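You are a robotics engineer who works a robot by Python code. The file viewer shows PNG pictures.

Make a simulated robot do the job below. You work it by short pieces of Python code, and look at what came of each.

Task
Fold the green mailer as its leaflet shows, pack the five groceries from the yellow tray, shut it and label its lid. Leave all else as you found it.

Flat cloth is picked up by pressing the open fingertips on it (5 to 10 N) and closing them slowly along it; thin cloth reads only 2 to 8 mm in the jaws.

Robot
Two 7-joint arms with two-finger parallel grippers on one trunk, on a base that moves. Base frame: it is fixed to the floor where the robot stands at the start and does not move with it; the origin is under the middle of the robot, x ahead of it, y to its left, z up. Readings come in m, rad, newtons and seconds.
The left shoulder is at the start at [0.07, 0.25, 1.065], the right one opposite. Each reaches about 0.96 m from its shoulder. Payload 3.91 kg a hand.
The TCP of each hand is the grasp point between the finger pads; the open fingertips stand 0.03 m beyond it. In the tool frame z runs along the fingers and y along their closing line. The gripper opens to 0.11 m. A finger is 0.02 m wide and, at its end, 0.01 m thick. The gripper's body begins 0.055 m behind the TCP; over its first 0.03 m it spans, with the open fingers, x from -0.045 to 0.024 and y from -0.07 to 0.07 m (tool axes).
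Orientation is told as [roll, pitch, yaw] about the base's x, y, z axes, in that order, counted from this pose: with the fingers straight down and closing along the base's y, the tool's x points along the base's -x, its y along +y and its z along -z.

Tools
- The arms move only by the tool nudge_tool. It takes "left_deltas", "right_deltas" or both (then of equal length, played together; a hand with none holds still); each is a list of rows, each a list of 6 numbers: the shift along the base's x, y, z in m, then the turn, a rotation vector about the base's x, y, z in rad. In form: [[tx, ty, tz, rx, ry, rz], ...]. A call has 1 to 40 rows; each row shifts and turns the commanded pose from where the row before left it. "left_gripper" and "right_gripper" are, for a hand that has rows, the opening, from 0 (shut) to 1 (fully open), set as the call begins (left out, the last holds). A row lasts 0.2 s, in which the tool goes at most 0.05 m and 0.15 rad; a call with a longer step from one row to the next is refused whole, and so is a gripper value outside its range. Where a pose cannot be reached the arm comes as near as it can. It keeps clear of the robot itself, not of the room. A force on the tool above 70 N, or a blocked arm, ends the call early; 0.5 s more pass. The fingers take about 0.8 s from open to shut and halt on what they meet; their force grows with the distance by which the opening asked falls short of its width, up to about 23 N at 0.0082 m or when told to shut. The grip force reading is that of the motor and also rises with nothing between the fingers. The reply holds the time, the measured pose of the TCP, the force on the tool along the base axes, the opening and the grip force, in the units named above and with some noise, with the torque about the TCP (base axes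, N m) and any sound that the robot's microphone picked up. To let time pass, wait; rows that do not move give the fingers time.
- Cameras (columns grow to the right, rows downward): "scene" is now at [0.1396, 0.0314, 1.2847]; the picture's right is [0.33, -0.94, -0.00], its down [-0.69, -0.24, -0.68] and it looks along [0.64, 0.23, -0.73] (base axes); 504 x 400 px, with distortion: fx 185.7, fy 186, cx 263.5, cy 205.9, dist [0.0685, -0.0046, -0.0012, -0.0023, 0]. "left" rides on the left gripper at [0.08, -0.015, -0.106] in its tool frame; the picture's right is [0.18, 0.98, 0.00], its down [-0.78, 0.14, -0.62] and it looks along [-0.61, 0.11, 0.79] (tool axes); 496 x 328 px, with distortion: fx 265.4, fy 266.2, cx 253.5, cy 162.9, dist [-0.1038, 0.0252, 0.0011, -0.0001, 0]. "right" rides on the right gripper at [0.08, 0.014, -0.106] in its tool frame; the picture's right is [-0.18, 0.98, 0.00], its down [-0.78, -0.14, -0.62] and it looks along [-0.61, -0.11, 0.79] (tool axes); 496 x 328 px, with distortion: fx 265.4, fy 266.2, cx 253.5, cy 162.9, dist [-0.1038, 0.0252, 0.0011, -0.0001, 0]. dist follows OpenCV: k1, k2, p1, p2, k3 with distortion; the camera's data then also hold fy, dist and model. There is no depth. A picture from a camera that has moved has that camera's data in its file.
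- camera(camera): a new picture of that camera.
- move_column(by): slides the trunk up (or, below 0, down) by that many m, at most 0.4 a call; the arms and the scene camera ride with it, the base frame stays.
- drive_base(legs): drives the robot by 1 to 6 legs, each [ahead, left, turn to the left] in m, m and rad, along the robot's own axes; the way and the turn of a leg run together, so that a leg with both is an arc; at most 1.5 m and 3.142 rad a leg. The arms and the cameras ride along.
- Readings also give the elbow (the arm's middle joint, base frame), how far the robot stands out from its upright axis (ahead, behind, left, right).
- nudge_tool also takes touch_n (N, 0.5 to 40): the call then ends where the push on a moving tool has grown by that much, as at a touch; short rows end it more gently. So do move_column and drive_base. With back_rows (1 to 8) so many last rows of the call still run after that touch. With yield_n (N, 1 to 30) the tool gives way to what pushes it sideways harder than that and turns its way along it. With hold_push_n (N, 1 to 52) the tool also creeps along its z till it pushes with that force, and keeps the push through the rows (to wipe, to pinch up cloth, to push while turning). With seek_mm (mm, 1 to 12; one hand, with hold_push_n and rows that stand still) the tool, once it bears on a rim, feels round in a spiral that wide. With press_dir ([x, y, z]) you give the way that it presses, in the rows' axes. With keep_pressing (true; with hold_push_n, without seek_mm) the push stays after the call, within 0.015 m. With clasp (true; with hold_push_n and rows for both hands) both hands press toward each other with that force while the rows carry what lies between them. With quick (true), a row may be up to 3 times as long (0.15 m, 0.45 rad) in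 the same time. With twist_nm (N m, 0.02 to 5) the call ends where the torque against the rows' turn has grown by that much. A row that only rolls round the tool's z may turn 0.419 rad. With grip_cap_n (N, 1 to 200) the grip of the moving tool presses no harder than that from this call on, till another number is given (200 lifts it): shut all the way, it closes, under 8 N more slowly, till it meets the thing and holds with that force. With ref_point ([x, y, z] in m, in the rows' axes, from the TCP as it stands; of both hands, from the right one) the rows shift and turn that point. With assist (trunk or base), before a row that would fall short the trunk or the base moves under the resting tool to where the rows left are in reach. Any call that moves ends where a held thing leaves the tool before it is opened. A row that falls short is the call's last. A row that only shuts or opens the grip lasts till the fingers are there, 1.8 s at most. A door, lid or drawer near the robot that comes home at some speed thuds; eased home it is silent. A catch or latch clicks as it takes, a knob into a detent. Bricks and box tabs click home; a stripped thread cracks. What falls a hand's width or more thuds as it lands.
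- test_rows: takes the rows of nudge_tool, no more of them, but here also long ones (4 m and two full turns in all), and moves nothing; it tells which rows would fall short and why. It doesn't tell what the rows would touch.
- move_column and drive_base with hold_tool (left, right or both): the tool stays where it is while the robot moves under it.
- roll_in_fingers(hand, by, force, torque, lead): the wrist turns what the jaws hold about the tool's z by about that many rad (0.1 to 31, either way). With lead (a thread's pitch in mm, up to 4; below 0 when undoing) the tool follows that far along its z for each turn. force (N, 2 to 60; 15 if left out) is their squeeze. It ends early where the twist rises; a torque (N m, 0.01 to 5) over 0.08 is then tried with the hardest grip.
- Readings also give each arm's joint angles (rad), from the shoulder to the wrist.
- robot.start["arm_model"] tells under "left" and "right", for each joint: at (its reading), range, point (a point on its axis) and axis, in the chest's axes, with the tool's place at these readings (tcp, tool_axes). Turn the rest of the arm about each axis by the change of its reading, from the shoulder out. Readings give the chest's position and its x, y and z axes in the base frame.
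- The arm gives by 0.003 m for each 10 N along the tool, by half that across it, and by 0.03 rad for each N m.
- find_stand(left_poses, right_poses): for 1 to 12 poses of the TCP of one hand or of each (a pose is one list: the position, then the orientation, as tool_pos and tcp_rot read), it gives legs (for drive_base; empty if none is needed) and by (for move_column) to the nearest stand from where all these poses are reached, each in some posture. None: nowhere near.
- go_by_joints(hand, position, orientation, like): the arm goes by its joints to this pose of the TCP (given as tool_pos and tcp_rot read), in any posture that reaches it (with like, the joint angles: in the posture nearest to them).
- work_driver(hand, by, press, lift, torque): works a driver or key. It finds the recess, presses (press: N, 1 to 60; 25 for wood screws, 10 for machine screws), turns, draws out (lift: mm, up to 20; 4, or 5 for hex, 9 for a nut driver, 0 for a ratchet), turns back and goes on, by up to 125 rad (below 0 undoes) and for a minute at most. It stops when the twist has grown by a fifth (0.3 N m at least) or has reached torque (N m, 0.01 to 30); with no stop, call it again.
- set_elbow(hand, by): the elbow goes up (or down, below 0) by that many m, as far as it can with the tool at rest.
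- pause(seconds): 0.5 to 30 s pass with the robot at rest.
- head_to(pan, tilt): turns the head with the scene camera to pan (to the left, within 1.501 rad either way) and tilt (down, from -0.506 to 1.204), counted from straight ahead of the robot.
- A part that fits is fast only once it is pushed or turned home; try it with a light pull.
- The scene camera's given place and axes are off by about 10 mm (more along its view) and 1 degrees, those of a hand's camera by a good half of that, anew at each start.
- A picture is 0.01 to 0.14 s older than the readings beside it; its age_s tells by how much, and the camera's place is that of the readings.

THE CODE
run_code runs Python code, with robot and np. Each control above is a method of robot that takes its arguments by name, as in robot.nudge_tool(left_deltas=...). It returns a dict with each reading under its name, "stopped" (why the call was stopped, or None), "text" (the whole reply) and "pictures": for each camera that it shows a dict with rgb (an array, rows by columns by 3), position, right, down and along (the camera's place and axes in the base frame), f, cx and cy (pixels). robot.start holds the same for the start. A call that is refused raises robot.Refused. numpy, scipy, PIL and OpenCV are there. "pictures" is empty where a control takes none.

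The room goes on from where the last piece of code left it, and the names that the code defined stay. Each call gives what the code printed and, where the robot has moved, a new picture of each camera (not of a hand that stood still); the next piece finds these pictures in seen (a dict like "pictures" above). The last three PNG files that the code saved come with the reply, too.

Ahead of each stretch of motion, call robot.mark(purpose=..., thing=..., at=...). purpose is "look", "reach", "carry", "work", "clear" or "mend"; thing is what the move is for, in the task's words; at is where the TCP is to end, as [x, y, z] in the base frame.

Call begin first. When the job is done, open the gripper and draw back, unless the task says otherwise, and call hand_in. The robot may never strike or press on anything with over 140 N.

Request:
begin()

```text
The code runs in /workdir/runs/start0.
t: 0.0
left_tool_pos: [0.4877, 0.4065, 1.0167]
left_tcp_rot: [-0.001, 0.001, 0.001]
left_ft_force: [0.4, 0.4, -0.2]
left_torque: [0.01, -0.02, 0.01]
left_gripper_width: 0.1099
left_finger_force: 0.0
left_joint angles: [1.389, 1.21, -0.949, 1.953, 1.682, -2.011, 0.749]
left_elbow: [0.2292, 0.6199, 1.0462]
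right_tool_pos: [0.4159, -0.08, 1.0419]
right_tcp_rot: [-0.002, 0.001, 0.0]
right_ft_force: [0.6, 0.1, -0.2]
right_torque: [-0.05, 0.0, -0.02]
right_gripper_width: 0.11
right_finger_force: 0.0
right_joint angles: [1.56, 0.463, -1.056, 2.105, -1.304, 2.011, -1.443]
right_elbow: [0.4346, -0.4151, 1.0722]
trunk travel left (down, up): [-0.5, 0.44]
robot x, y, heading: [0.0029, 0.0005, 0.001]
stands out: [0.546, 0.29, 0.701, 0.491]
chest position: [0.004, 0.0023, 1.0642]
chest axes: [[1.0, 0.0, -0.0035], [0.0, 1.0, -0.0012], [0.0035, 0.0012, 1.0]]
head pan, tilt: [0.339, 0.817]
at 0 s; pictures: scene, right, left
```

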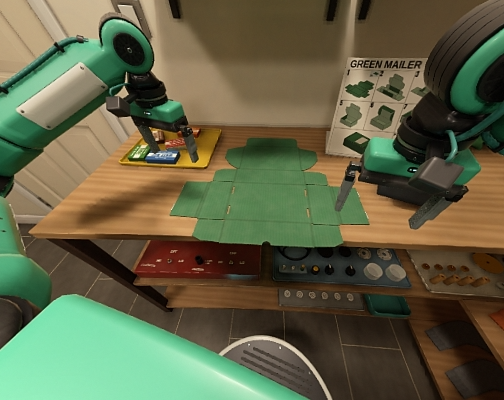

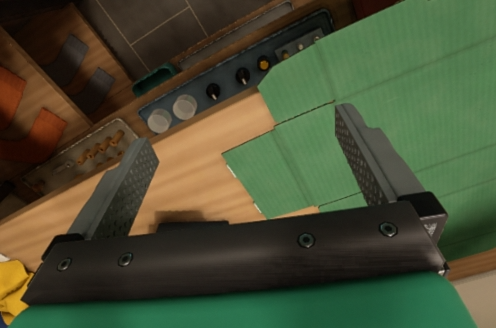

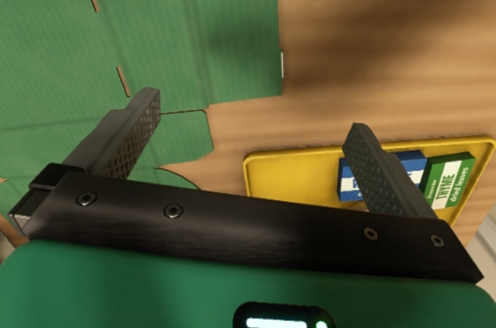

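```python
import cv2, json
from PIL import Image
print(robot.start.keys())
for k,v in robot.start['pictures'].items():
    print(k,{a:(b if a!='rgb' else b.shape) for a,b in v.items()})
print(robot.start['arm_model'])
print(robot.start['text'])
im=robot.start['pictures']['scene']['rgb']
Image.fromarray(im).resize((1512,1200),Image.LANCZOS).save('s0.png')
print([m for m in dir(robot) if not m.startswith('_')])
```

```text
dict_keys(['stopped', 'text', 't', 'left_tool_pos', 'left_tcp_rot', 'left_ft_force', 'left_torque', 'left_gripper_width', 'left_finger_force', 'left_joint angles', 'left_elbow', 'right_tool_pos', 'right_tcp_rot', 'right_ft_force', 'right_torque', 'right_gripper_width', 'right_finger_force', 'right_joint angles', 'right_elbow', 'trunk travel left (down, up)', 'robot x, y, heading', 'stands out', 'chest position', 'chest axes', 'head pan, tilt', 'pictures', 'arm_model'])
scene {'position': array([0.1396, 0.0314, 1.2847]), 'right': array([ 3.322e-01, -9.432e-01, -1.000e-04]), 'down': array([-0.6896, -0.2428, -0.6823]), 'along': array([ 0.6435,  0.2267, -0.7311]), 'f': 185.7, 'cx': 263.5, 'cy': 205.9, 'fy': 186.0, 'dist': array([ 0.0685, -0.0046, -0.0012, -0.0023,  0.    ]), 'model': 'radial', 'age_s': 0.041, 'rgb': (400, 504, 3)}
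right {'position': array([ 0.3353, -0.0652,  1.1486]), 'right': array([ 1.781e-01,  9.840e-01, -8.000e-04]), 'down': array([ 0.7758, -0.1399,  0.6153]), 'along': array([ 0.6054, -0.1103, -0.7883]), 'f': 265.4, 'cx': 253.5, 'cy': 162.9, 'fy': 266.2, 'dist': array([-1.038e-01,  2.520e-02,  1.100e-03, -1.000e-04,  0.000e+00]), 'model': 'radial', 'age_s': 0.037, 'rgb': (328, 496, 3)}
left {'position': array([0.41  , 0.3932, 1.1224]), 'right': array([-0.1777,  0.9841, -0.0017]), 'down': array([0.7757, 0.1412, 0.6151]), 'along': array([ 0.6055,  0.108 , -0.7885]), 'f': 265.4, 'cx': 253.5, 'cy': 162.9, 'fy': 266.2, 'dist': array([-1.038e-01,  2.520e-02,  1.100e-03, -1.000e-04,  0.000e+00]), 'model': 'radial', 'age_s': 0.035, 'rgb': (328, 496, 3)}
{'left': {'at': [1.38876, 1.20986, -0.94981, 1.95372, 1.68302, -2.0101, 0.7484], 'range': [[-1.15192, 2.96706], [-0.40143, 2.56563], [-2.56563, 2.56563], [0.03491, 2.51327], [-2.86234, 2.86234], [-2.00713, 2.00713], [-3.00197, 3.00197]], 'point': [[0.0663, 0.1732, 0.0008], [0.0663, 0.2488, 0.0009], [0.108, 0.361, -0.0065], [0.2224, 0.6173, -0.0151], [0.3134, 0.5595, 0.0378], [0.4796, 0.4044, 0.1456], [0.4799, 0.4044, 0.0906]], 'axis': [[0.0, -1.0, -0.0012], [0.1775, -0.0011, 0.9841], [-0.3476, -0.9356, 0.0616], [0.3913, -0.2044, -0.8973], [-0.6605, 0.6165, -0.4285], [-0.6806, -0.7326, -0.005], [-0.0059, -0.0013, 1.0]], 'slides': [False, False, False, False, False, False, False], 'tcp': [0.4807, 0.4046, -0.0444], 'tool_axes': [[-1.0, 0.0001, -0.0059], [0.0001, 1.0, 0.0013], [0.0059, 0.0013, -1.0]]}, 'right': {'at': [1.56085, 0.46286, -1.05627, 2.10434, -1.30446, 2.00975, -1.44321], 'range': [[-1.15192, 2.96706], [-0.40143, 2.56563], [-2.56563, 2.56563], [0.03491, 2.51327], [-2.86234, 2.86234], [-2.00713, 2.00713], [-3.00197, 3.00197]],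 'point': [[0.0663, -0.1756, 0.0004], [0.0663, -0.2512, 0.0003], [0.1737, -0.3048, -0.0005], [0.432, -0.4142, 0.0076], [0.4375, -0.3078, 0.0628], [0.4079, -0.082, 0.1699], [0.4082, -0.082, 0.1149]], 'axis': [[0.0, -1.0, -0.0012], [-0.0065, 0.0012, -1.0], [0.8948, -0.4465, -0.0063], [-0.214, -0.4413, 0.8715], [-0.1177, 0.8973, 0.4255], [-0.9919, -0.1273, -0.006], [0.0058, 0.0013, -1.0]], 'slides': [False, False, False, False, False, False, False], 'tcp': [0.409, -0.0818, -0.0201], 'tool_axes': [[-1.0, 0.0, -0.0058], [0.0, 1.0, 0.0013], [0.0058, 0.0013, -1.0]]}}
t: 0.0
left_tool_pos: [0.4877, 0.4065, 1.0167]
left_tcp_rot: [-0.001, 0.001, 0.001]
left_ft_force: [0.4, 0.4, -0.2]
left_torque: [0.01, -0.02, 0.01]
left_gripper_width: 0.1099
left_finger_force: 0.0
left_joint angles: [1.389, 1.21, -0.949, 1.953, 1.682, -2.011, 0.749]
left_elbow: [0.2292, 0.6199, 1.0462]
right_tool_pos: [0.4159, -0.08, 1.0419]
right_tcp_rot: [-0.002, 0.001, 0.0]
right_ft_force: [0.6, 0.1, -0.2]
right_torque: [-0.05, 0.0, -0.02]
right_gripper_width: 0.11
right_finger_force: 0.0
right_joint angles: [1.56, 0.463, -1.056, 2.105, -1.304, 2.011, -1.443]
right_elbow: [0.4346, -0.4151, 1.0722]
trunk travel left (down, up): [-0.5, 0.44]
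robot x, y, heading: [0.0029, 0.0005, 0.001]
stands out: [0.546, 0.29, 0.701, 0.491]
chest position: [0.004, 0.0023, 1.0642]
chest axes: [[1.0, 0.0, -0.0035], [0.0, 1.0, -0.0012], [0.0035, 0.0012, 1.0]]
head pan, tilt: [0.339, 0.817]
['Refused', 'start']
at 0 s; pictures: s0.png
```

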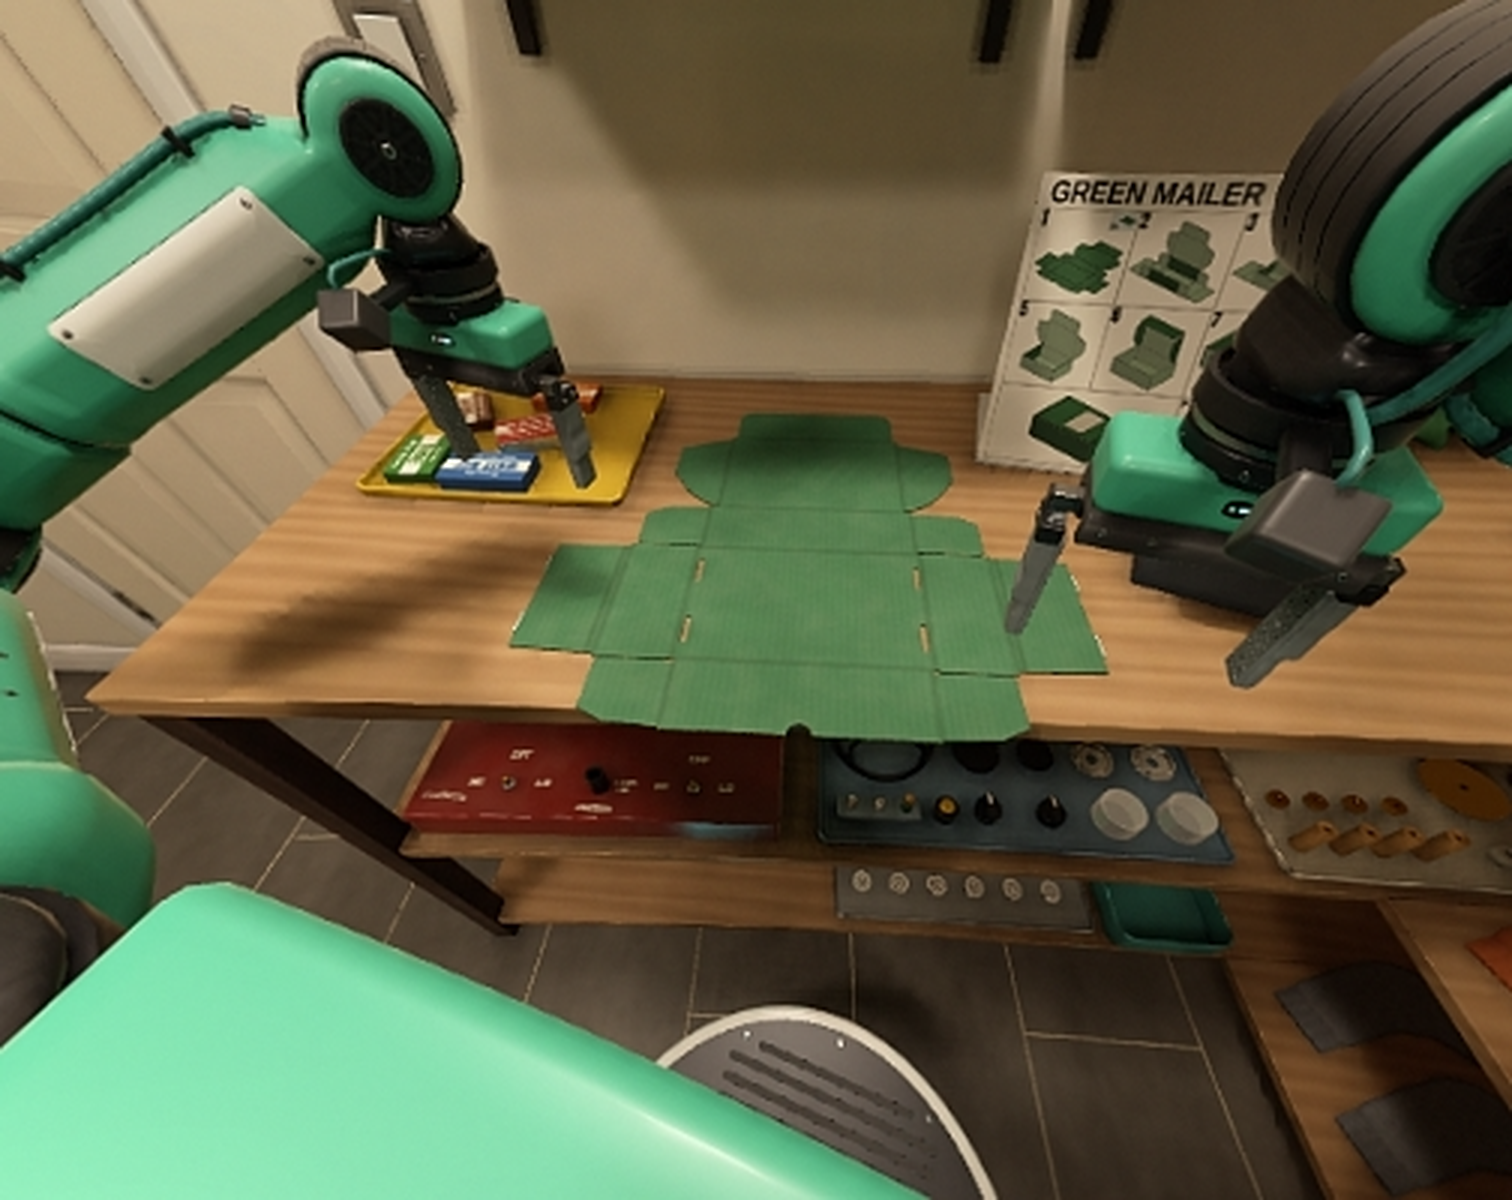

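```python
from scipy.spatial.transform import Rotation as Rot
def K_of(p): return np.array([[p['f'],0,p['cx']],[0,p.get('fy',p['f']),p['cy']],[0,0,1.]])
def Rc(p): return np.array([p['right'],p['down'],p['along']]).T
def ray(p,uv):
    uv=np.array(uv,float).reshape(-1,1,2)
    n=cv2.undistortPointsIter(uv,K_of(p),np.array(p['dist'],float),None,None,(cv2.TERM_CRITERIA_COUNT|cv2.TERM_CRITERIA_EPS,50,1e-9)).reshape(-1,2)
    d=np.c_[n,np.ones(len(n))]@Rc(p).T
    return d/np.linalg.norm(d,axis=1,keepdims=True)
def onz(p,uv,z):
    d=ray(p,uv); o=np.array(p['position'])
    return o+d*((z-o[2])/d[:,2])[:,None]
def proj(p,X):
    X=np.array(X,float).reshape(-1,3)
    c=(X-np.array(p['position']))@Rc(p)
    uv,_=cv2.projectPoints(c.reshape(-1,1,3),np.zeros(3),np.zeros(3),K_of(p),np.array(p['dist'],float))
    return uv.reshape(-1,2)
def tri(obs):
    A=np.zeros((3,3));b=np.zeros(3)
    for p,uv in obs:
        d=ray(p,uv)[0];M=np.eye(3)-np.outer(d,d);A+=M;b+=M@np.array(p['position'])
    X=np.linalg.solve(A,b)
    return X,[np.round(proj(p,X)[0]-uv,1) for p,uv in obs]
def crop(p,box,s,name,grid=True):
    im=p['rgb'] if isinstance(p,dict) else p
    x0,y0,x1,y1=box
    c=cv2.resize(im[y0:y1,x0:x1],None,fx=s,fy=s,interpolation=cv2.INTER_CUBIC).copy()
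    if grid:
        st=10 if s>=6 else 20
        for x in range((x0//st+1)*st,x1,st):
            X=int((x-x0+.5)*s); cv2.line(c,(X,0),(X,8),(255,255,0),1); cv2.putText(c,str(x),(X-12,20),cv2.FONT_HERSHEY_SIMPLEX,.38,(255,255,0),1)
        for y in range((y0//st+1)*st,y1,st):
            Y=int((y-y0+.5)*s); cv2.line(c,(0,Y),(8,Y),(255,255,0),1); cv2.putText(c,str(y),(10,Y+4),cv2.FONT_HERSHEY_SIMPLEX,.38,(255,255,0),1)
    Image.fromarray(c).save(name)
P0=robot.start['pictures']
crop(P0['right'],(0,0,496,328),3,'r0.png')
crop(P0['left'],(0,0,496,328),3,'l0.png')
crop(P0['scene'],(160,125,380,255),7,'s0.png')
```

```text
at 0 s; pictures: r0.png, l0.png, s0.png
```

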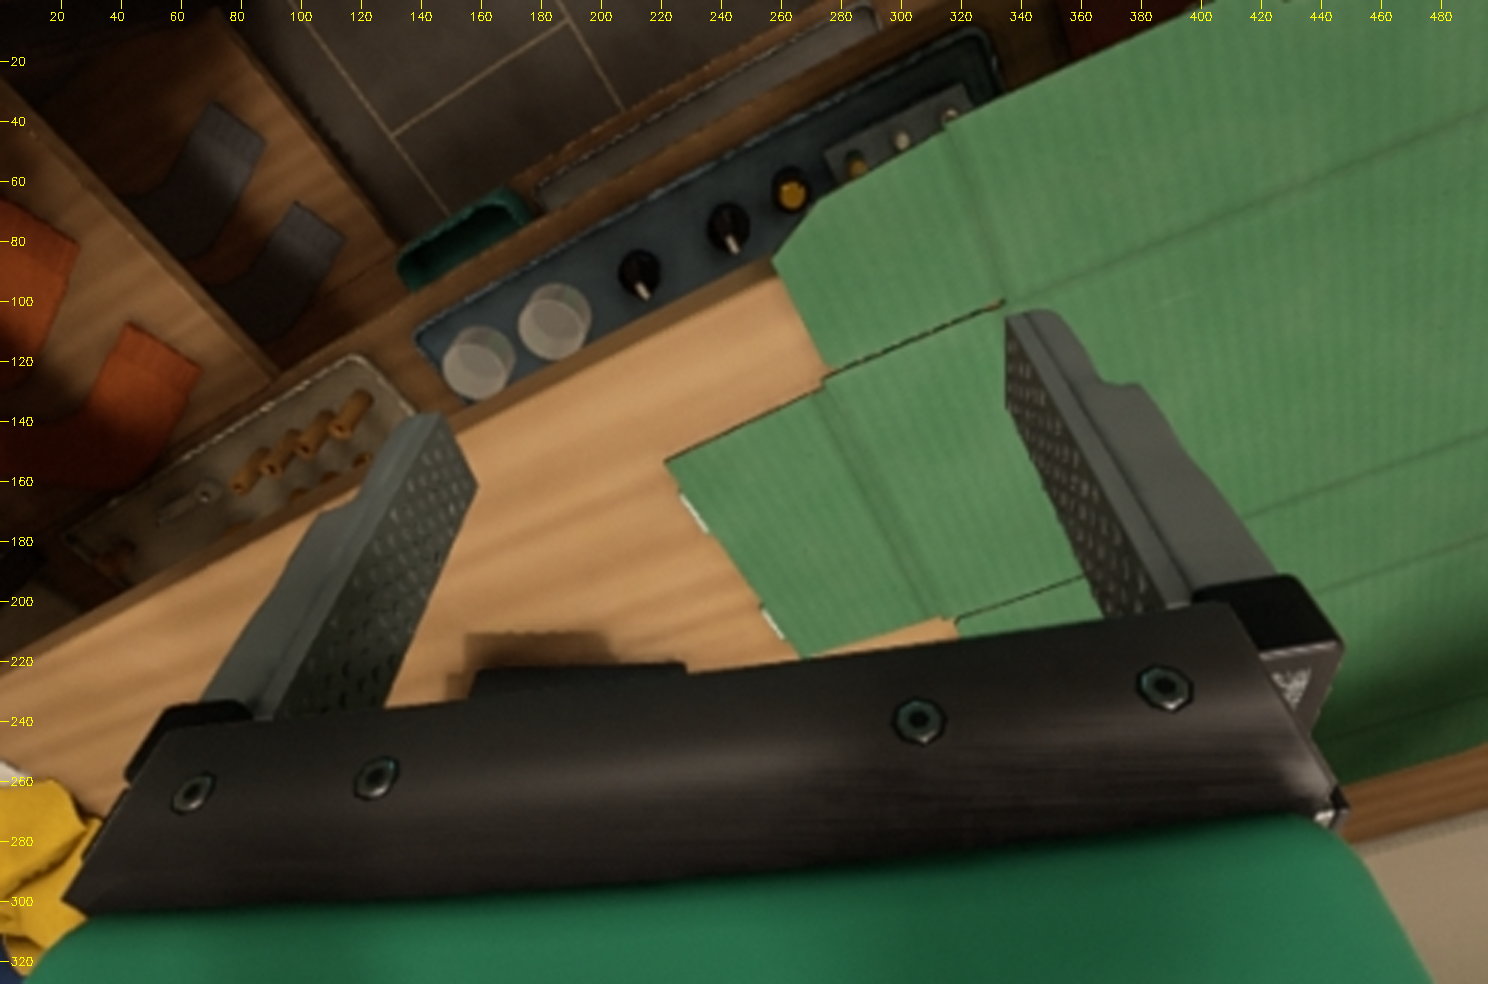

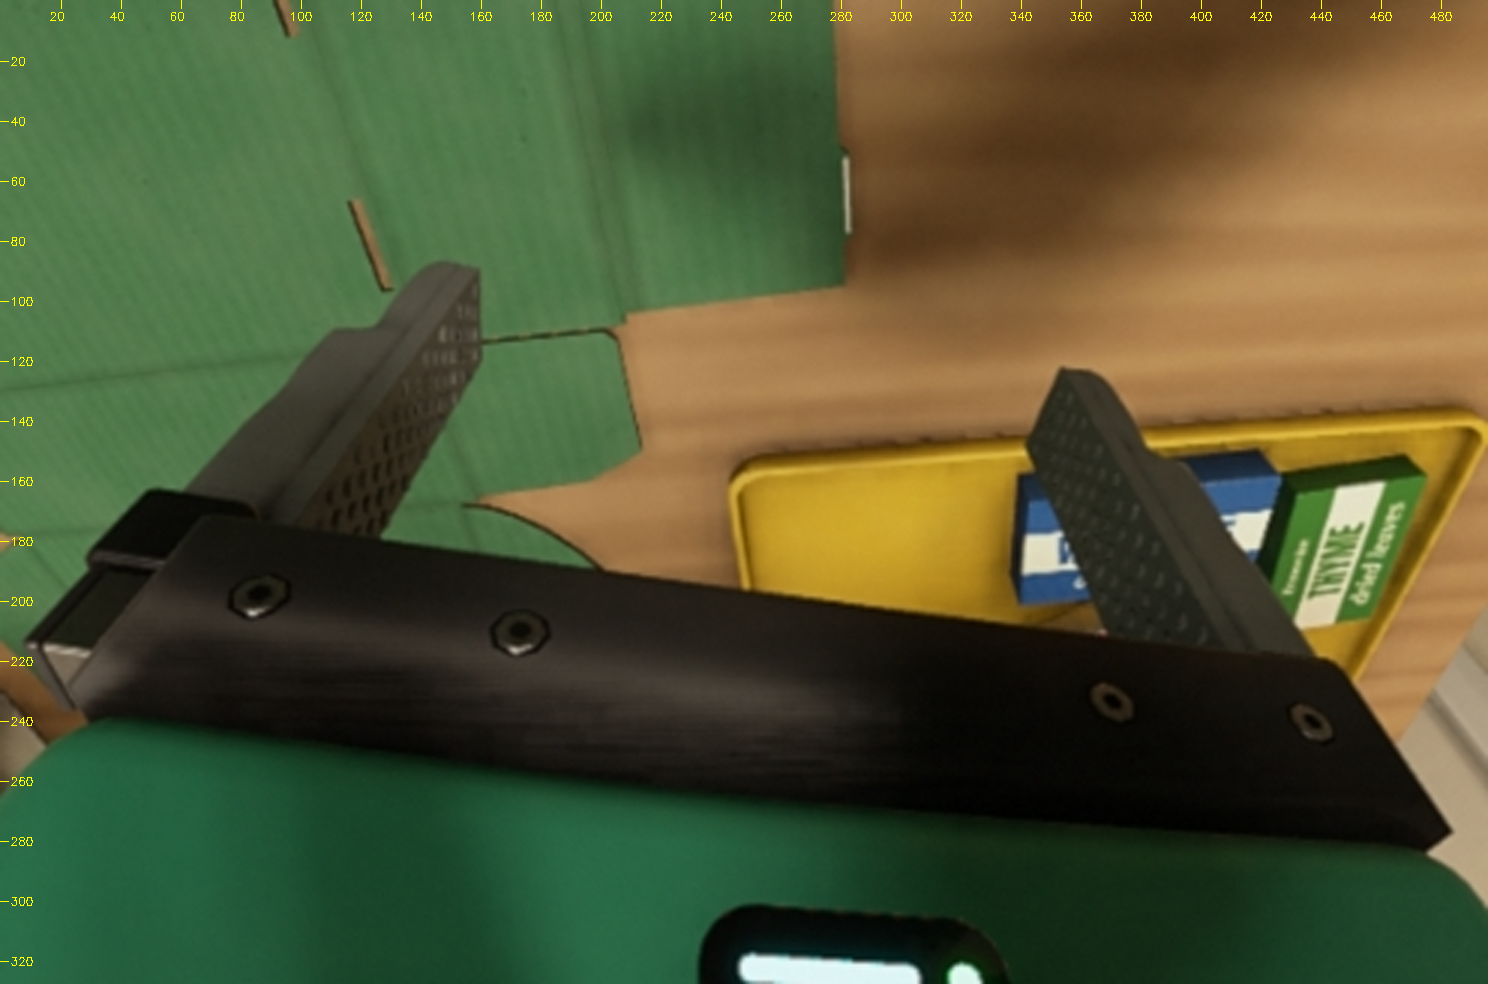

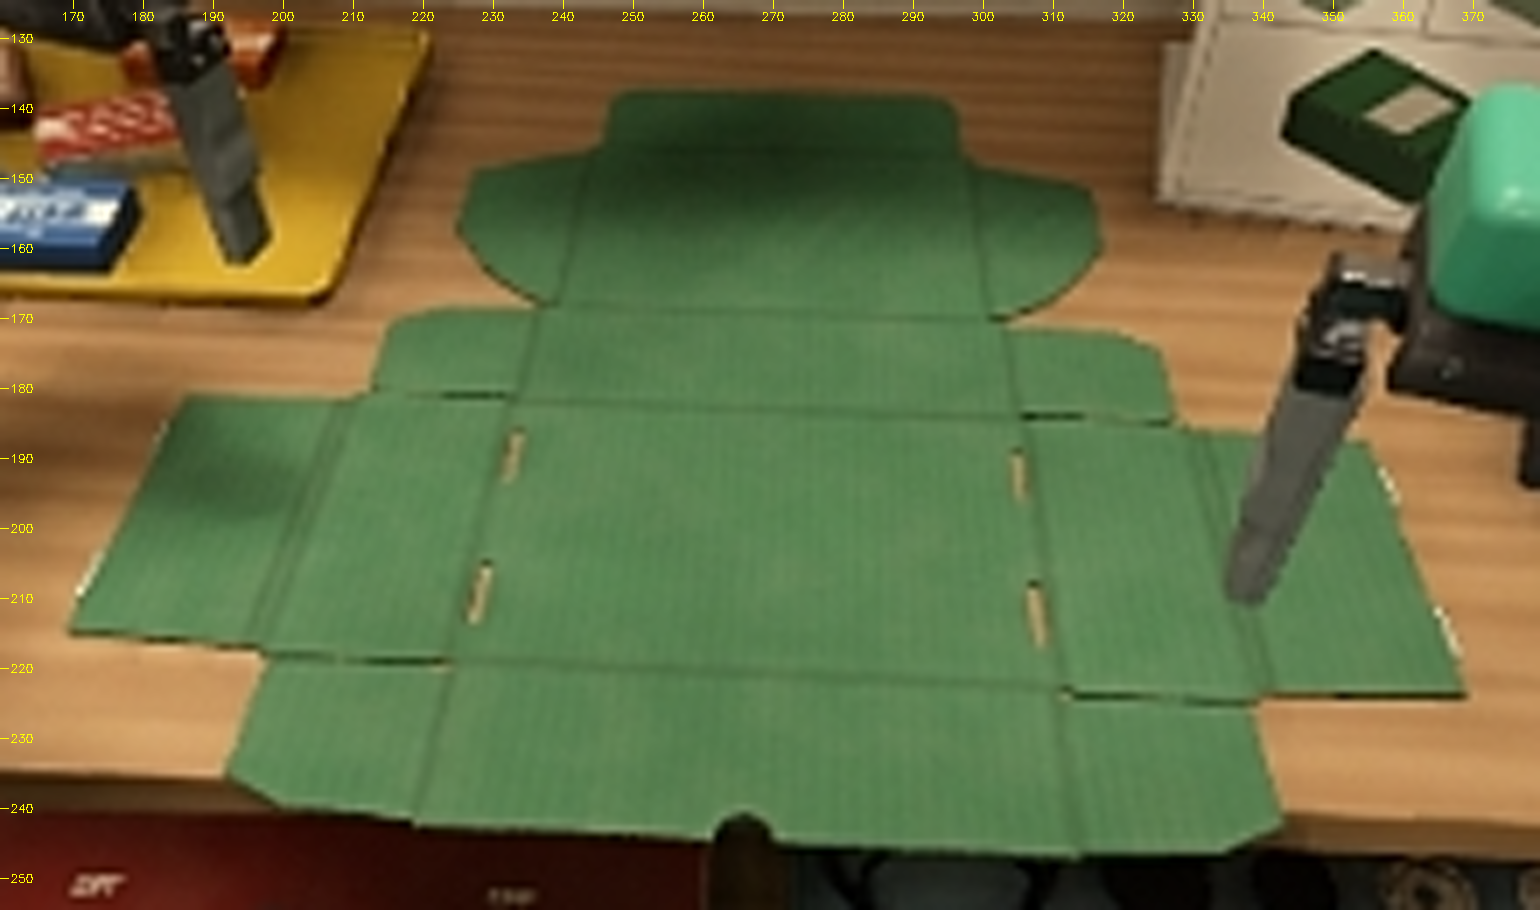

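```python
S=P0['scene'];R_=P0['right'];L_=P0['left']
for o in [[(S,(368.8,223.8)),(R_,(221.5,153.5))],[(S,(342.8,242.3)),(R_,(257,86.5))],[(S,(311,223)),(R_,(334,100.5))],[(S,(186,181)),(L_,(281.5,95))],[(S,(233.8,186)),(L_,(128.5,96))],[(S,(232,193)),(L_,(117.5,66.5))]]:
    print(tri(o))
```

```text
(array([ 0.51354531, -0.13172273,  0.89238685]), [array([1.9, 1.1]), array([4., 1.])])
(array([ 0.44730219, -0.07714603,  0.87247815]), [array([1.7, 1.4]), array([4.2, 1.6])])
(array([0.48419605, 0.00818947, 0.86600104]), [array([1.1, 2.1]), array([4.3, 3.5])])
(array([0.51022216, 0.43620013, 0.88385608]), [array([-0.8,  0.5]), array([-2.1,  2.4])])
(array([0.54539359, 0.2828392 , 0.87399653]), [array([-1.1,  1.6]), array([-3.1,  5.5])])
(array([0.51505537, 0.27455555, 0.87288492]), [array([-1.1,  1.4]), array([-2.9,  4.9])])
at 0 s; pictures: none, as the robot has not moved
```

```python
def ortho(p,z,org,ang,xr,yr,res=0.001,name=None,tick=0.05):
    # top-down view: image up = +u (ang dir), image left = +v
    u=np.array([np.cos(ang),np.sin(ang)]);v=np.array([-u[1],u[0]])
    us=np.arange(xr[1],xr[0],-res);vs=np.arange(yr[1],yr[0],-res)
    U,V=np.meshgrid(us,vs,indexing='ij')
    X=np.stack([org[0]+U*u[0]+V*v[0],org[1]+U*u[1]+V*v[1],np.full_like(U,z)],-1)
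    c=(X.reshape(-1,3)-np.array(p['position']))@Rc(p)
    xn=c[:,0]/c[:,2];yn=c[:,1]/c[:,2];k1,k2,p1,p2,k3=p['dist'];r2=xn*xn+yn*yn
    f=1+k1*r2+k2*r2*r2
    xd=xn*f+2*p1*xn*yn+p2*(r2+2*xn*xn);yd=yn*f+p1*(r2+2*yn*yn)+2*p2*xn*yn
    mx=(xd*p['f']+p['cx']);my=(yd*p['fy']+p['cy']);bad=(c[:,2]<0.02)|(r2>4);mx[bad]=-10
    out=cv2.remap(p['rgb'],mx.reshape(U.shape).astype(np.float32),my.reshape(U.shape).astype(np.float32),cv2.INTER_CUBIC)
    for t in np.arange(np.ceil(xr[0]/tick)*tick,xr[1],tick):
        Y=int(round((xr[1]-t)/res));cv2.line(out,(0,Y),(10,Y),(255,255,0),1);cv2.putText(out,'%.2f'%t,(12,Y+4),cv2.FONT_HERSHEY_SIMPLEX,.4,(255,255,0),1)
    for t in np.arange(np.ceil(yr[0]/tick)*tick,yr[1],tick):
        Xp=int(round((yr[1]-t)/res));cv2.line(out,(Xp,0),(Xp,10),(255,255,0),1);cv2.putText(out,'%.2f'%t,(Xp-16,22),cv2.FONT_HERSHEY_SIMPLEX,.4,(255,255,0),1)
    if name: Image.fromarray(out).save(name)
    return out
ortho(S,0.872,(0,0),0,(0.2,1.2),(-0.6,0.9),name='o.png',tick=0.1)
pts={'base_nl':(224.3,219),'base_nr':(311,222.8),'base_fr':(305.3,184.5),'base_fl':(232.5,181.7),'front_l':(218.5,242),'front_r':(314,247),'lid_nl':(239.5,168),'lid_nr':(301,170),'lid_fl':(243.5,146),'lid_fr':(297.5,147.5),'tuck_l':(247,137.5),'tuck_r':(295,138.5),'inL_n':(169.5,214.7),'inL_f':(186,181),'inR_n':(368.8,223.8),'inR_f':(354.5,187.7),'edgeL':(29,231.5),'edgeR':(500,247.5)}
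for k,v in pts.items(): print(k,onz(S,v,0.872)[0].round(4))
```

```text
base_nl [0.4179 0.2475 0.872 ]
base_nr [0.4861 0.0127 0.872 ]
base_fr [0.6434 0.0585 0.872 ]
base_fl [0.5747 0.2978 0.872 ]
front_l [0.3456 0.2259 0.872 ]
front_r [ 0.4122 -0.0069  0.872 ]
lid_nl [0.6552 0.3078 0.872 ]
lid_nr [0.7191 0.0889 0.872 ]
lid_fl [0.8053 0.3566 0.872 ]
lid_fr [0.8701 0.1354 0.872 ]
tuck_l [0.8789 0.3712 0.872 ]
tuck_r [0.9423 0.1629 0.872 ]
inL_n [0.3811 0.4011 0.872 ]
inL_f [0.5244 0.4473 0.872 ]
inR_n [ 0.5354 -0.1356  0.872 ]
inR_f [ 0.6794 -0.0964  0.872 ]
edgeL [0.2259 0.6802 0.872 ]
edgeR [ 0.561 -0.411  0.872]
at 0 s; pictures: o.png
```

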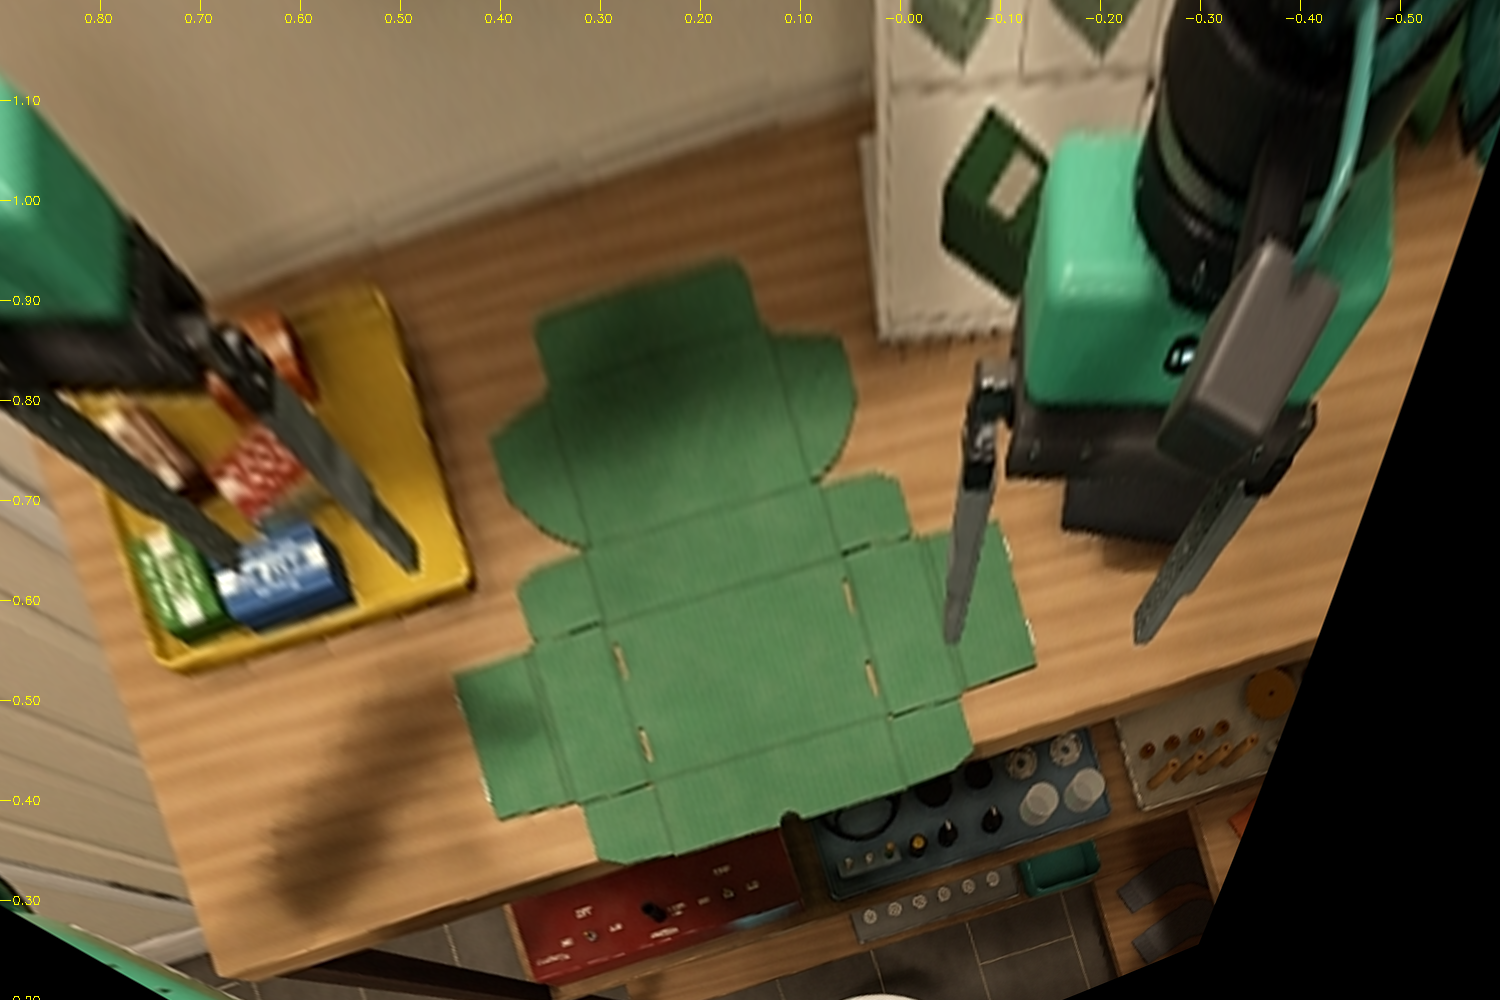

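```python
robot.mark(purpose="look",thing="green mailer and its leaflet",at=[0.42,0.04,1.04])
r=robot.drive_base(legs=[[0,0,0.285]])
print(r['text'])
r=robot.head_to(pan=-0.25,tilt=0.62)
print(r['text'])
p=robot.camera(camera='scene')['pictures']['scene']
S1=p
crop(p,(0,0,504,400),3,'s1.png')
```

```text
t: 1.4
left_tool_pos: [0.3545, 0.5253, 1.016]
left_tcp_rot: [-0.001, 0.0, 0.284]
left_ft_force: [0.5, 0.1, -0.1]
left_torque: [0.02, -0.03, -0.01]
left_gripper_width: 0.1099
left_finger_force: 0.1
left_joint angles: [1.389, 1.208, -0.949, 1.953, 1.682, -2.011, 0.749]
left_elbow: [0.0473, 0.6533, 1.0462]
right_tool_pos: [0.4229, 0.0386, 1.0405]
right_tcp_rot: [-0.002, 0.002, 0.283]
right_ft_force: [-0.3, -0.2, -0.7]
right_torque: [0.0, 0.03, 0.02]
right_gripper_width: 0.11
right_finger_force: 0.0
right_joint angles: [1.56, 0.464, -1.056, 2.105, -1.304, 2.011, -1.443]
right_elbow: [0.5351, -0.2729, 1.0697]
trunk travel left (down, up): [-0.5, 0.44]
robot x, y, heading: [-0.002, -0.0013, 0.287]
stands out: [0.547, 0.29, 0.7, 0.492]
chest position: [0.0039, 0.0028, 1.0642]
chest axes: [[0.9602, 0.2795, -0.0037], [-0.2795, 0.9602, -0.0006], [0.0033, 0.0016, 1.0]]
head pan, tilt: [0.339, 0.817]
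t: 2.8
left_tool_pos: [0.3565, 0.5274, 1.0157]
left_tcp_rot: [-0.001, 0.0, 0.284]
left_ft_force: [0.2, -0.3, 0.0]
left_torque: [-0.03, 0.02, -0.04]
left_gripper_width: 0.1099
left_finger_force: 0.0
left_joint angles: [1.389, 1.208, -0.949, 1.951, 1.682, -2.011, 0.749]
left_elbow: [0.0473, 0.6533, 1.0462]
right_tool_pos: [0.4225, 0.0392, 1.0413]
right_tcp_rot: [-0.002, 0.002, 0.283]
right_ft_force: [0.8, -0.1, -0.2]
right_torque: [0.03, -0.02, 0.01]
right_gripper_width: 0.11
right_finger_force: 0.0
right_joint angles: [1.56, 0.463, -1.058, 2.105, -1.304, 2.011, -1.443]
right_elbow: [0.5351, -0.2729, 1.0697]
trunk travel left (down, up): [-0.5, 0.44]
robot x, y, heading: [-0.0019, -0.0013, 0.287]
stands out: [0.546, 0.29, 0.701, 0.491]
chest position: [0.0025, 0.0031, 1.0641]
chest axes: [[0.9604, 0.2787, -0.0035], [-0.2787, 0.9604, -0.0011], [0.003, 0.0021, 1.0]]
head pan, tilt: [-0.25, 0.62]
at 3 s; pictures: scene, right, left, s1.png
```

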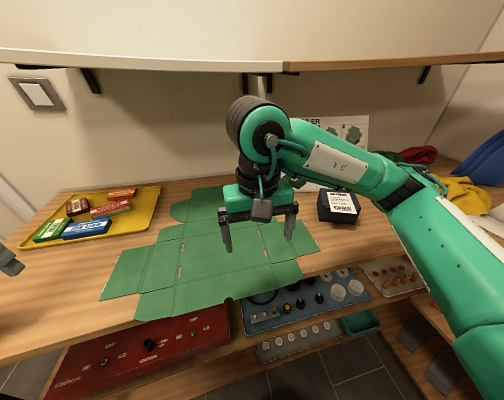

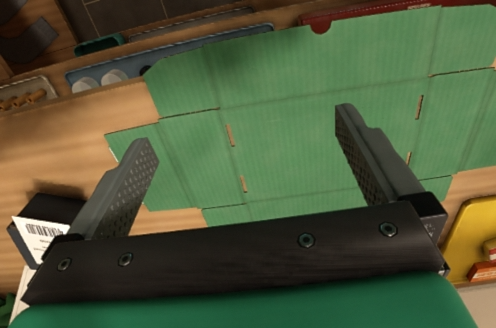

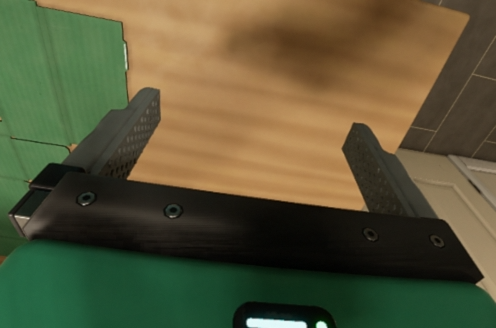

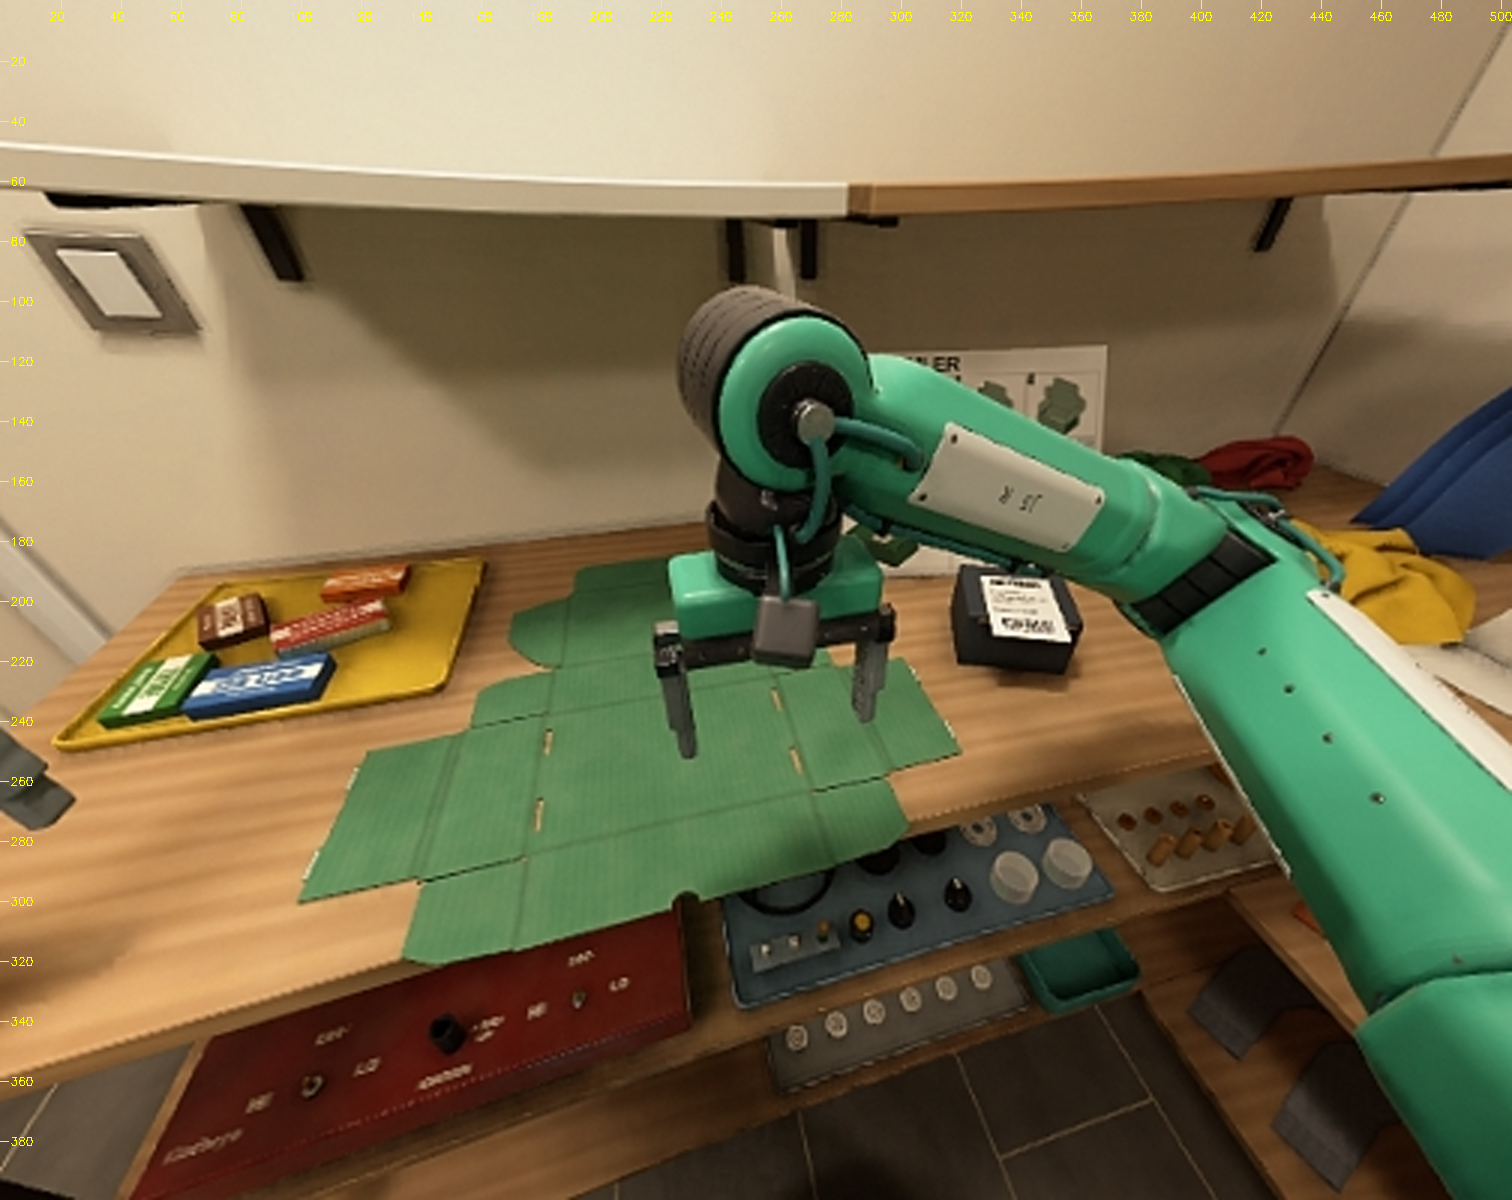

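```python
P1=dict(seen); 
from scipy.spatial.transform import Slerp
TH=0.285
RW=Rot.from_euler('z',TH).as_matrix()   # work frame (u ahead, v left) -> base
R0=np.diag([-1.,1,-1])
def w2b(p): return RW@np.array(p,float)
def b2w(p): return (np.array(p,float)@RW)
def Rtool(rpy): return Rot.from_euler('xyz',rpy).as_matrix()@R0
def rpy_of(Rb): return Rot.from_matrix(Rb@R0).as_euler('xyz')
def frame(z,y):
    z=np.array(z,float);z/=np.linalg.norm(z);y=np.array(y,float);y-=z*(y@z);y/=np.linalg.norm(y)
    return np.array([np.cross(y,z),y,z]).T
last=r
cmd={}
def meas(h,r=None):
    r=r or last
    return b2w(r[h+'_tool_pos']), RW.T@Rtool(r[h+'_tcp_rot'])
def sync(h=None):
    for k in ([h] if h else ['left','right']): cmd[k]=meas(k)
sync()
def rows_between(a,b,n):
    dp=RW@(np.array(b[0])-np.array(a[0]))/n
    rv=RW@Rot.from_matrix(b[1]@a[1].T).as_rotvec()/n
    return [list(dp)+list(rv)]*n
def nsteps(a,b,step,astep):
    return max(1,int(np.ceil(max(np.linalg.norm(np.array(b[0])-np.array(a[0]))/step,np.linalg.norm(Rot.from_matrix(b[1]@a[1].T).as_rotvec())/astep)-1e-9)))
def path_rows(start,wps,step=0.04,astep=0.13):
    rows=[];a=start
    for w in wps:
        b=(np.array(w[0],float),w[1] if w[1] is not None else a[1])
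        n=w[2] if len(w)>2 else nsteps(a,b,step,astep)
        rows+=rows_between(a,b,n);a=b
    return rows,a
def brief(r):
    s='t=%.1f stopped=%s'%(r['t'],r['stopped'])
    for h in ['left','right']:
        p,R=meas(h,r)
        s+='\n %s p=%s z=%s y=%s F=%s T=%s w=%.4f gf=%.1f q=%s'%(h[0].upper(),p.round(4),R[:,2].round(2),R[:,1].round(2),b2w(r[h+'_ft_force']).round(1),b2w(r[h+'_torque']).round(2),r[h+'_gripper_width'],r[h+'_finger_force'],np.round(r[h+'_joint angles'],2))
    known=('t:','left_','right_','trunk travel','robot x','stands out','chest','head pan')
    ex=[l for l in r['text'].split('\n') if l and (not l.startswith(known) or 'mean' in l)]
    if ex: s+='\n  '+'\n  '.join(ex)
    print(s)
def mk(purpose,thing,at): robot.mark(purpose=purpose,thing=thing,at=[float(x) for x in w2b(at)])
def build(L,R,step,astep):
    a={};end={}
    for h,w in (('left',L),('right',R)):
        if w is not None: a[h+'_deltas'],end[h]=path_rows(cmd[h],w,step,astep)
    n=max(len(v) for v in a.values())
    for k in a: a[k]=[[float(x) for x in row] for row in a[k]]+[[0.]*6]*(n-len(a[k]))
    return a,end
def test(L=None,R=None,step=0.04,astep=0.13):
    a,end=build(L,R,step,astep)
    t=robot.test_rows(**a); print(len(list(a.values())[0]),'rows:',t['text']); return t
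def go(L=None,R=None,lg=None,rg=None,step=0.04,astep=0.13,quiet=False,**kw):
    global last
    a,end=build(L,R,step,astep)
    if lg is not None: a['left_gripper']=float(np.clip(lg/0.11,0,1))
    if rg is not None: a['right_gripper']=float(np.clip(rg/0.11,0,1))
    r=robot.nudge_tool(**a,**kw); last=r
    for h in end:
        if r['stopped'] or 'hold_push_n' in kw or 'yield_n' in kw: sync(h)
        else: cmd[h]=end[h]
    if not quiet: brief(r)
    return r
def cam(n): return robot.camera(camera=n)['pictures'][n]
def pitchR(el,yaw=0):
    # fingers pointing ahead(yaw) at 'el' degrees below level, jaws closing sideways, camera below/behind
    e=np.radians(el);y=np.radians(yaw)
    return frame([np.cos(e)*np.cos(y),np.cos(e)*np.sin(y),-np.sin(e)],[-np.sin(y),np.cos(y),0])
print(cmd)
test(R=[((0.62,-0.40,1.09),pitchR(36))])
```

```text
{'left': (array([0.49040182, 0.40589292, 1.0157    ]), array([[-9.99999500e-01,  9.99999333e-04, -9.99999667e-07],
       [ 9.99999833e-04,  9.99999000e-01, -9.99999333e-04],
       [-2.71050543e-20, -9.99999833e-04, -9.99999500e-01]])), 'right': (array([ 0.41647842, -0.08117029,  1.0413    ]), array([[-0.999996  ,  0.00199599, -0.00200399],
       [ 0.00199999,  0.99999601, -0.00199599],
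       [ 0.002     , -0.00199999, -0.999996  ]]))}
10 rows: every row is in reach
at 3 s; pictures: scene
```

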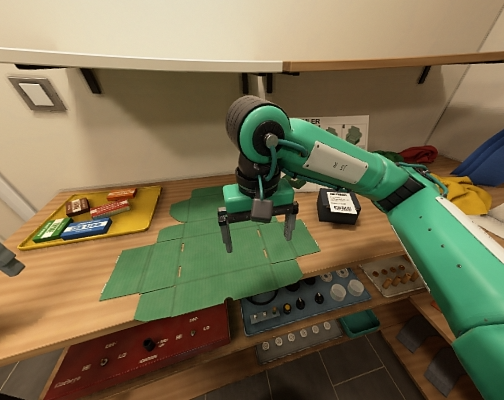

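```python
print(P1.keys())
for uv in [(470,183),(450,205),(337,224),(319,222),(357,224),(368,190)]: print(uv,b2w(onz(S1,uv,0.872)[0]).round(3))
mk('look','leaflet',(0.60,-0.38,1.09))
r=go(R=[((0.60,-0.38,1.09),pitchR(36))])
R2=cam('right')
im=cv2.rotate(R2['rgb'],cv2.ROTATE_180)
crop(im,(0,0,496,328),3,'r2.png',grid=False)
```

```text
dict_keys(['scene', 'right', 'left'])
(470, 183) [ 0.675 -1.115  0.872]
(450, 205) [ 0.564 -0.867  0.872]
(337, 224) [ 0.567 -0.396  0.872]
(319, 222) [ 0.591 -0.341  0.872]
(357, 224) [ 0.55  -0.462  0.872]
(368, 190) [ 0.737 -0.655  0.872]
t=5.6 stopped=None
 L p=[0.489  0.4034 1.0153] z=[-0. -0. -1.] y=[ 0.  1. -0.] F=[-0.6  0.8 -0.4] T=[-0.02 -0.03  0.  ] w=0.1099 gf=0.1 q=[ 1.39  1.21 -0.95  1.95  1.68 -2.01  0.75]
 R p=[ 0.5991 -0.3812  1.0885] z=[ 0.81  0.   -0.59] y=[-0.  1. -0.] F=[-0.9  0.8 -0.6] T=[-0.02 -0.   -0.03] w=0.1100 gf=0.0 q=[ 1.66  1.3  -1.28  2.1  -2.05  1.23 -2.29]
  right joints allow a turn about the tool's z of: [5.411, -0.698]
at 6 s; pictures: scene, right, r2.png
```

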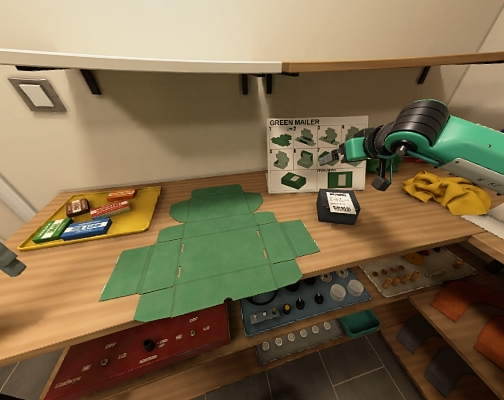

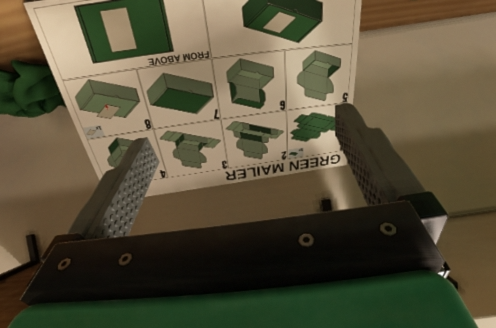

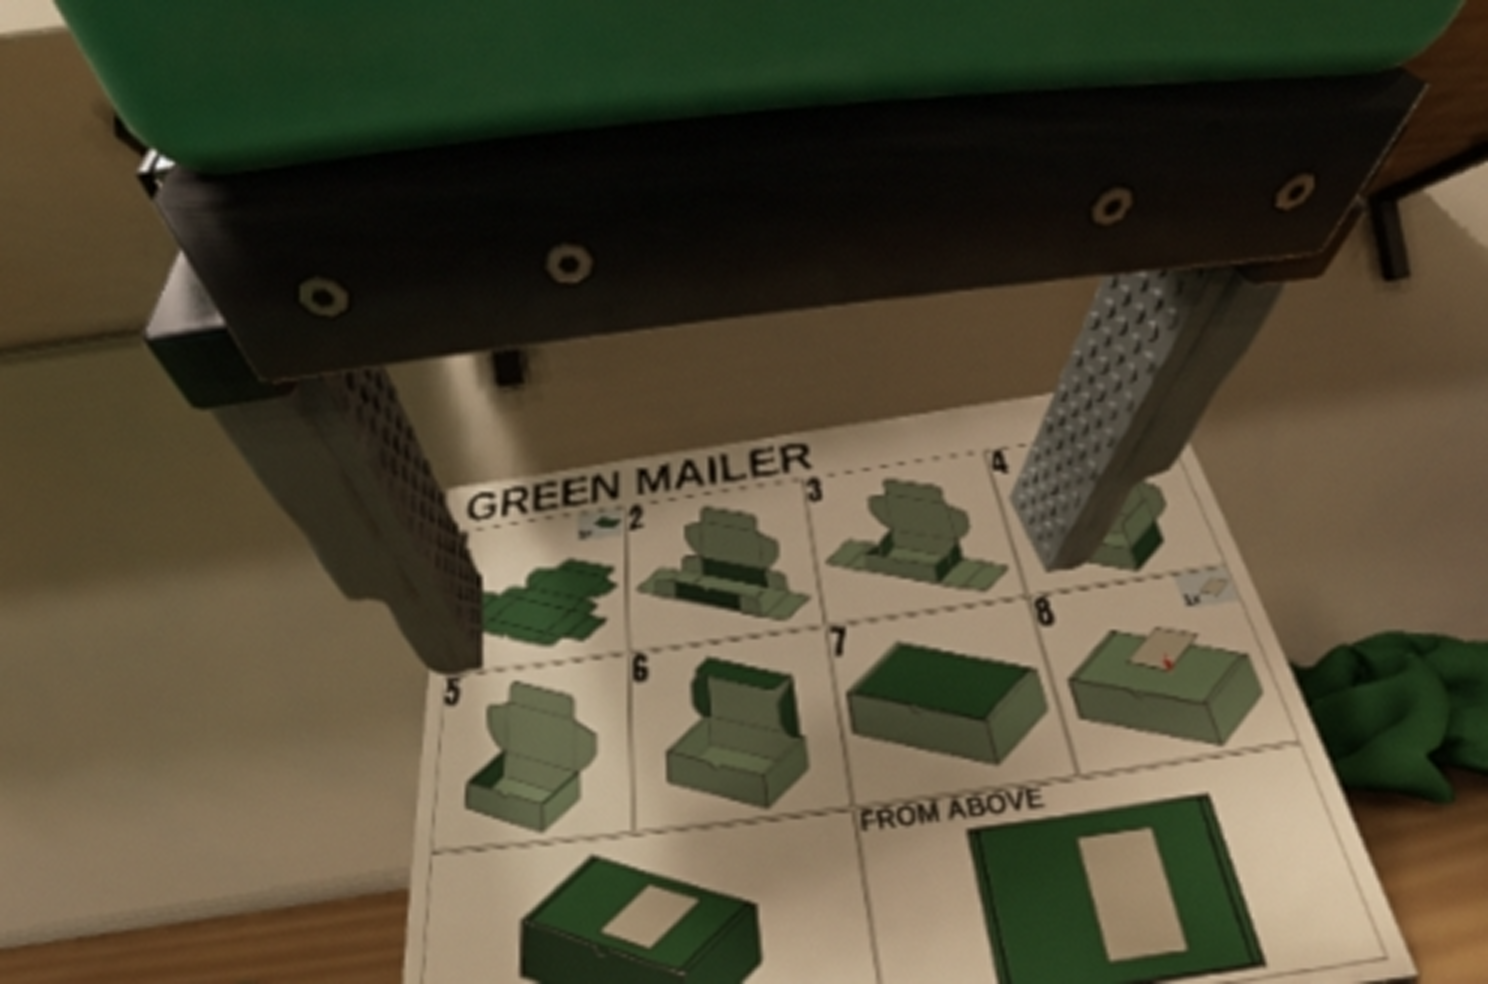

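```python
def camavg(n,k=6):
    ps=[cam(n) for _ in range(k)]
    p=dict(ps[0]); p['rgb']=np.mean([q['rgb'].astype(float) for q in ps],0).round().astype(np.uint8)
    for key in ['position','right','down','along']: p[key]=np.mean([q[key] for q in ps],0)
    return p
R2=camavg('right'); S2=camavg('scene')
def undist_px(p,uv):
    return cv2.undistortPoints(np.array(uv,float).reshape(-1,1,2),K_of(p),np.array(p['dist'],float),P=K_of(p)).reshape(-1,2)
def rect(p,quad,dst,size):
    H=cv2.getPerspectiveTransform(np.float32(dst),np.float32(undist_px(p,quad)))
    X,Y=np.meshgrid(np.arange(size[0]),np.arange(size[1]))
    q=np.stack([X,Y,np.ones_like(X)],-1).reshape(-1,3)@H.T; q=q[:,:2]/q[:,2:]
    n=np.c_[(q[:,0]-p['cx'])/p['f'],(q[:,1]-p['cy'])/p['fy'],np.ones(len(q))]
    uv,_=cv2.projectPoints(n.reshape(-1,1,3),np.zeros(3),np.zeros(3),K_of(p),np.array(p['dist'],float))
    uv=uv.reshape(size[1],size[0],2).astype(np.float32)
    return cv2.remap(p['rgb'],uv[...,0],uv[...,1],cv2.INTER_CUBIC)
f=lambda x,y:(495-(x/3-1/3),327-(y/3-1/3))
quad=[f(628,505),f(987,451),f(1078,773),f(634,830)]
out=rect(R2,quad,[(400,100),(1100,100),(1100,800),(400,800)],(1520,1200))
Image.fromarray(out).save('leaf.png')
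crop(S2,(255,105,385,235),9,'s2.png')
```

```text
at 6 s; pictures: leaf.png, s2.png
```

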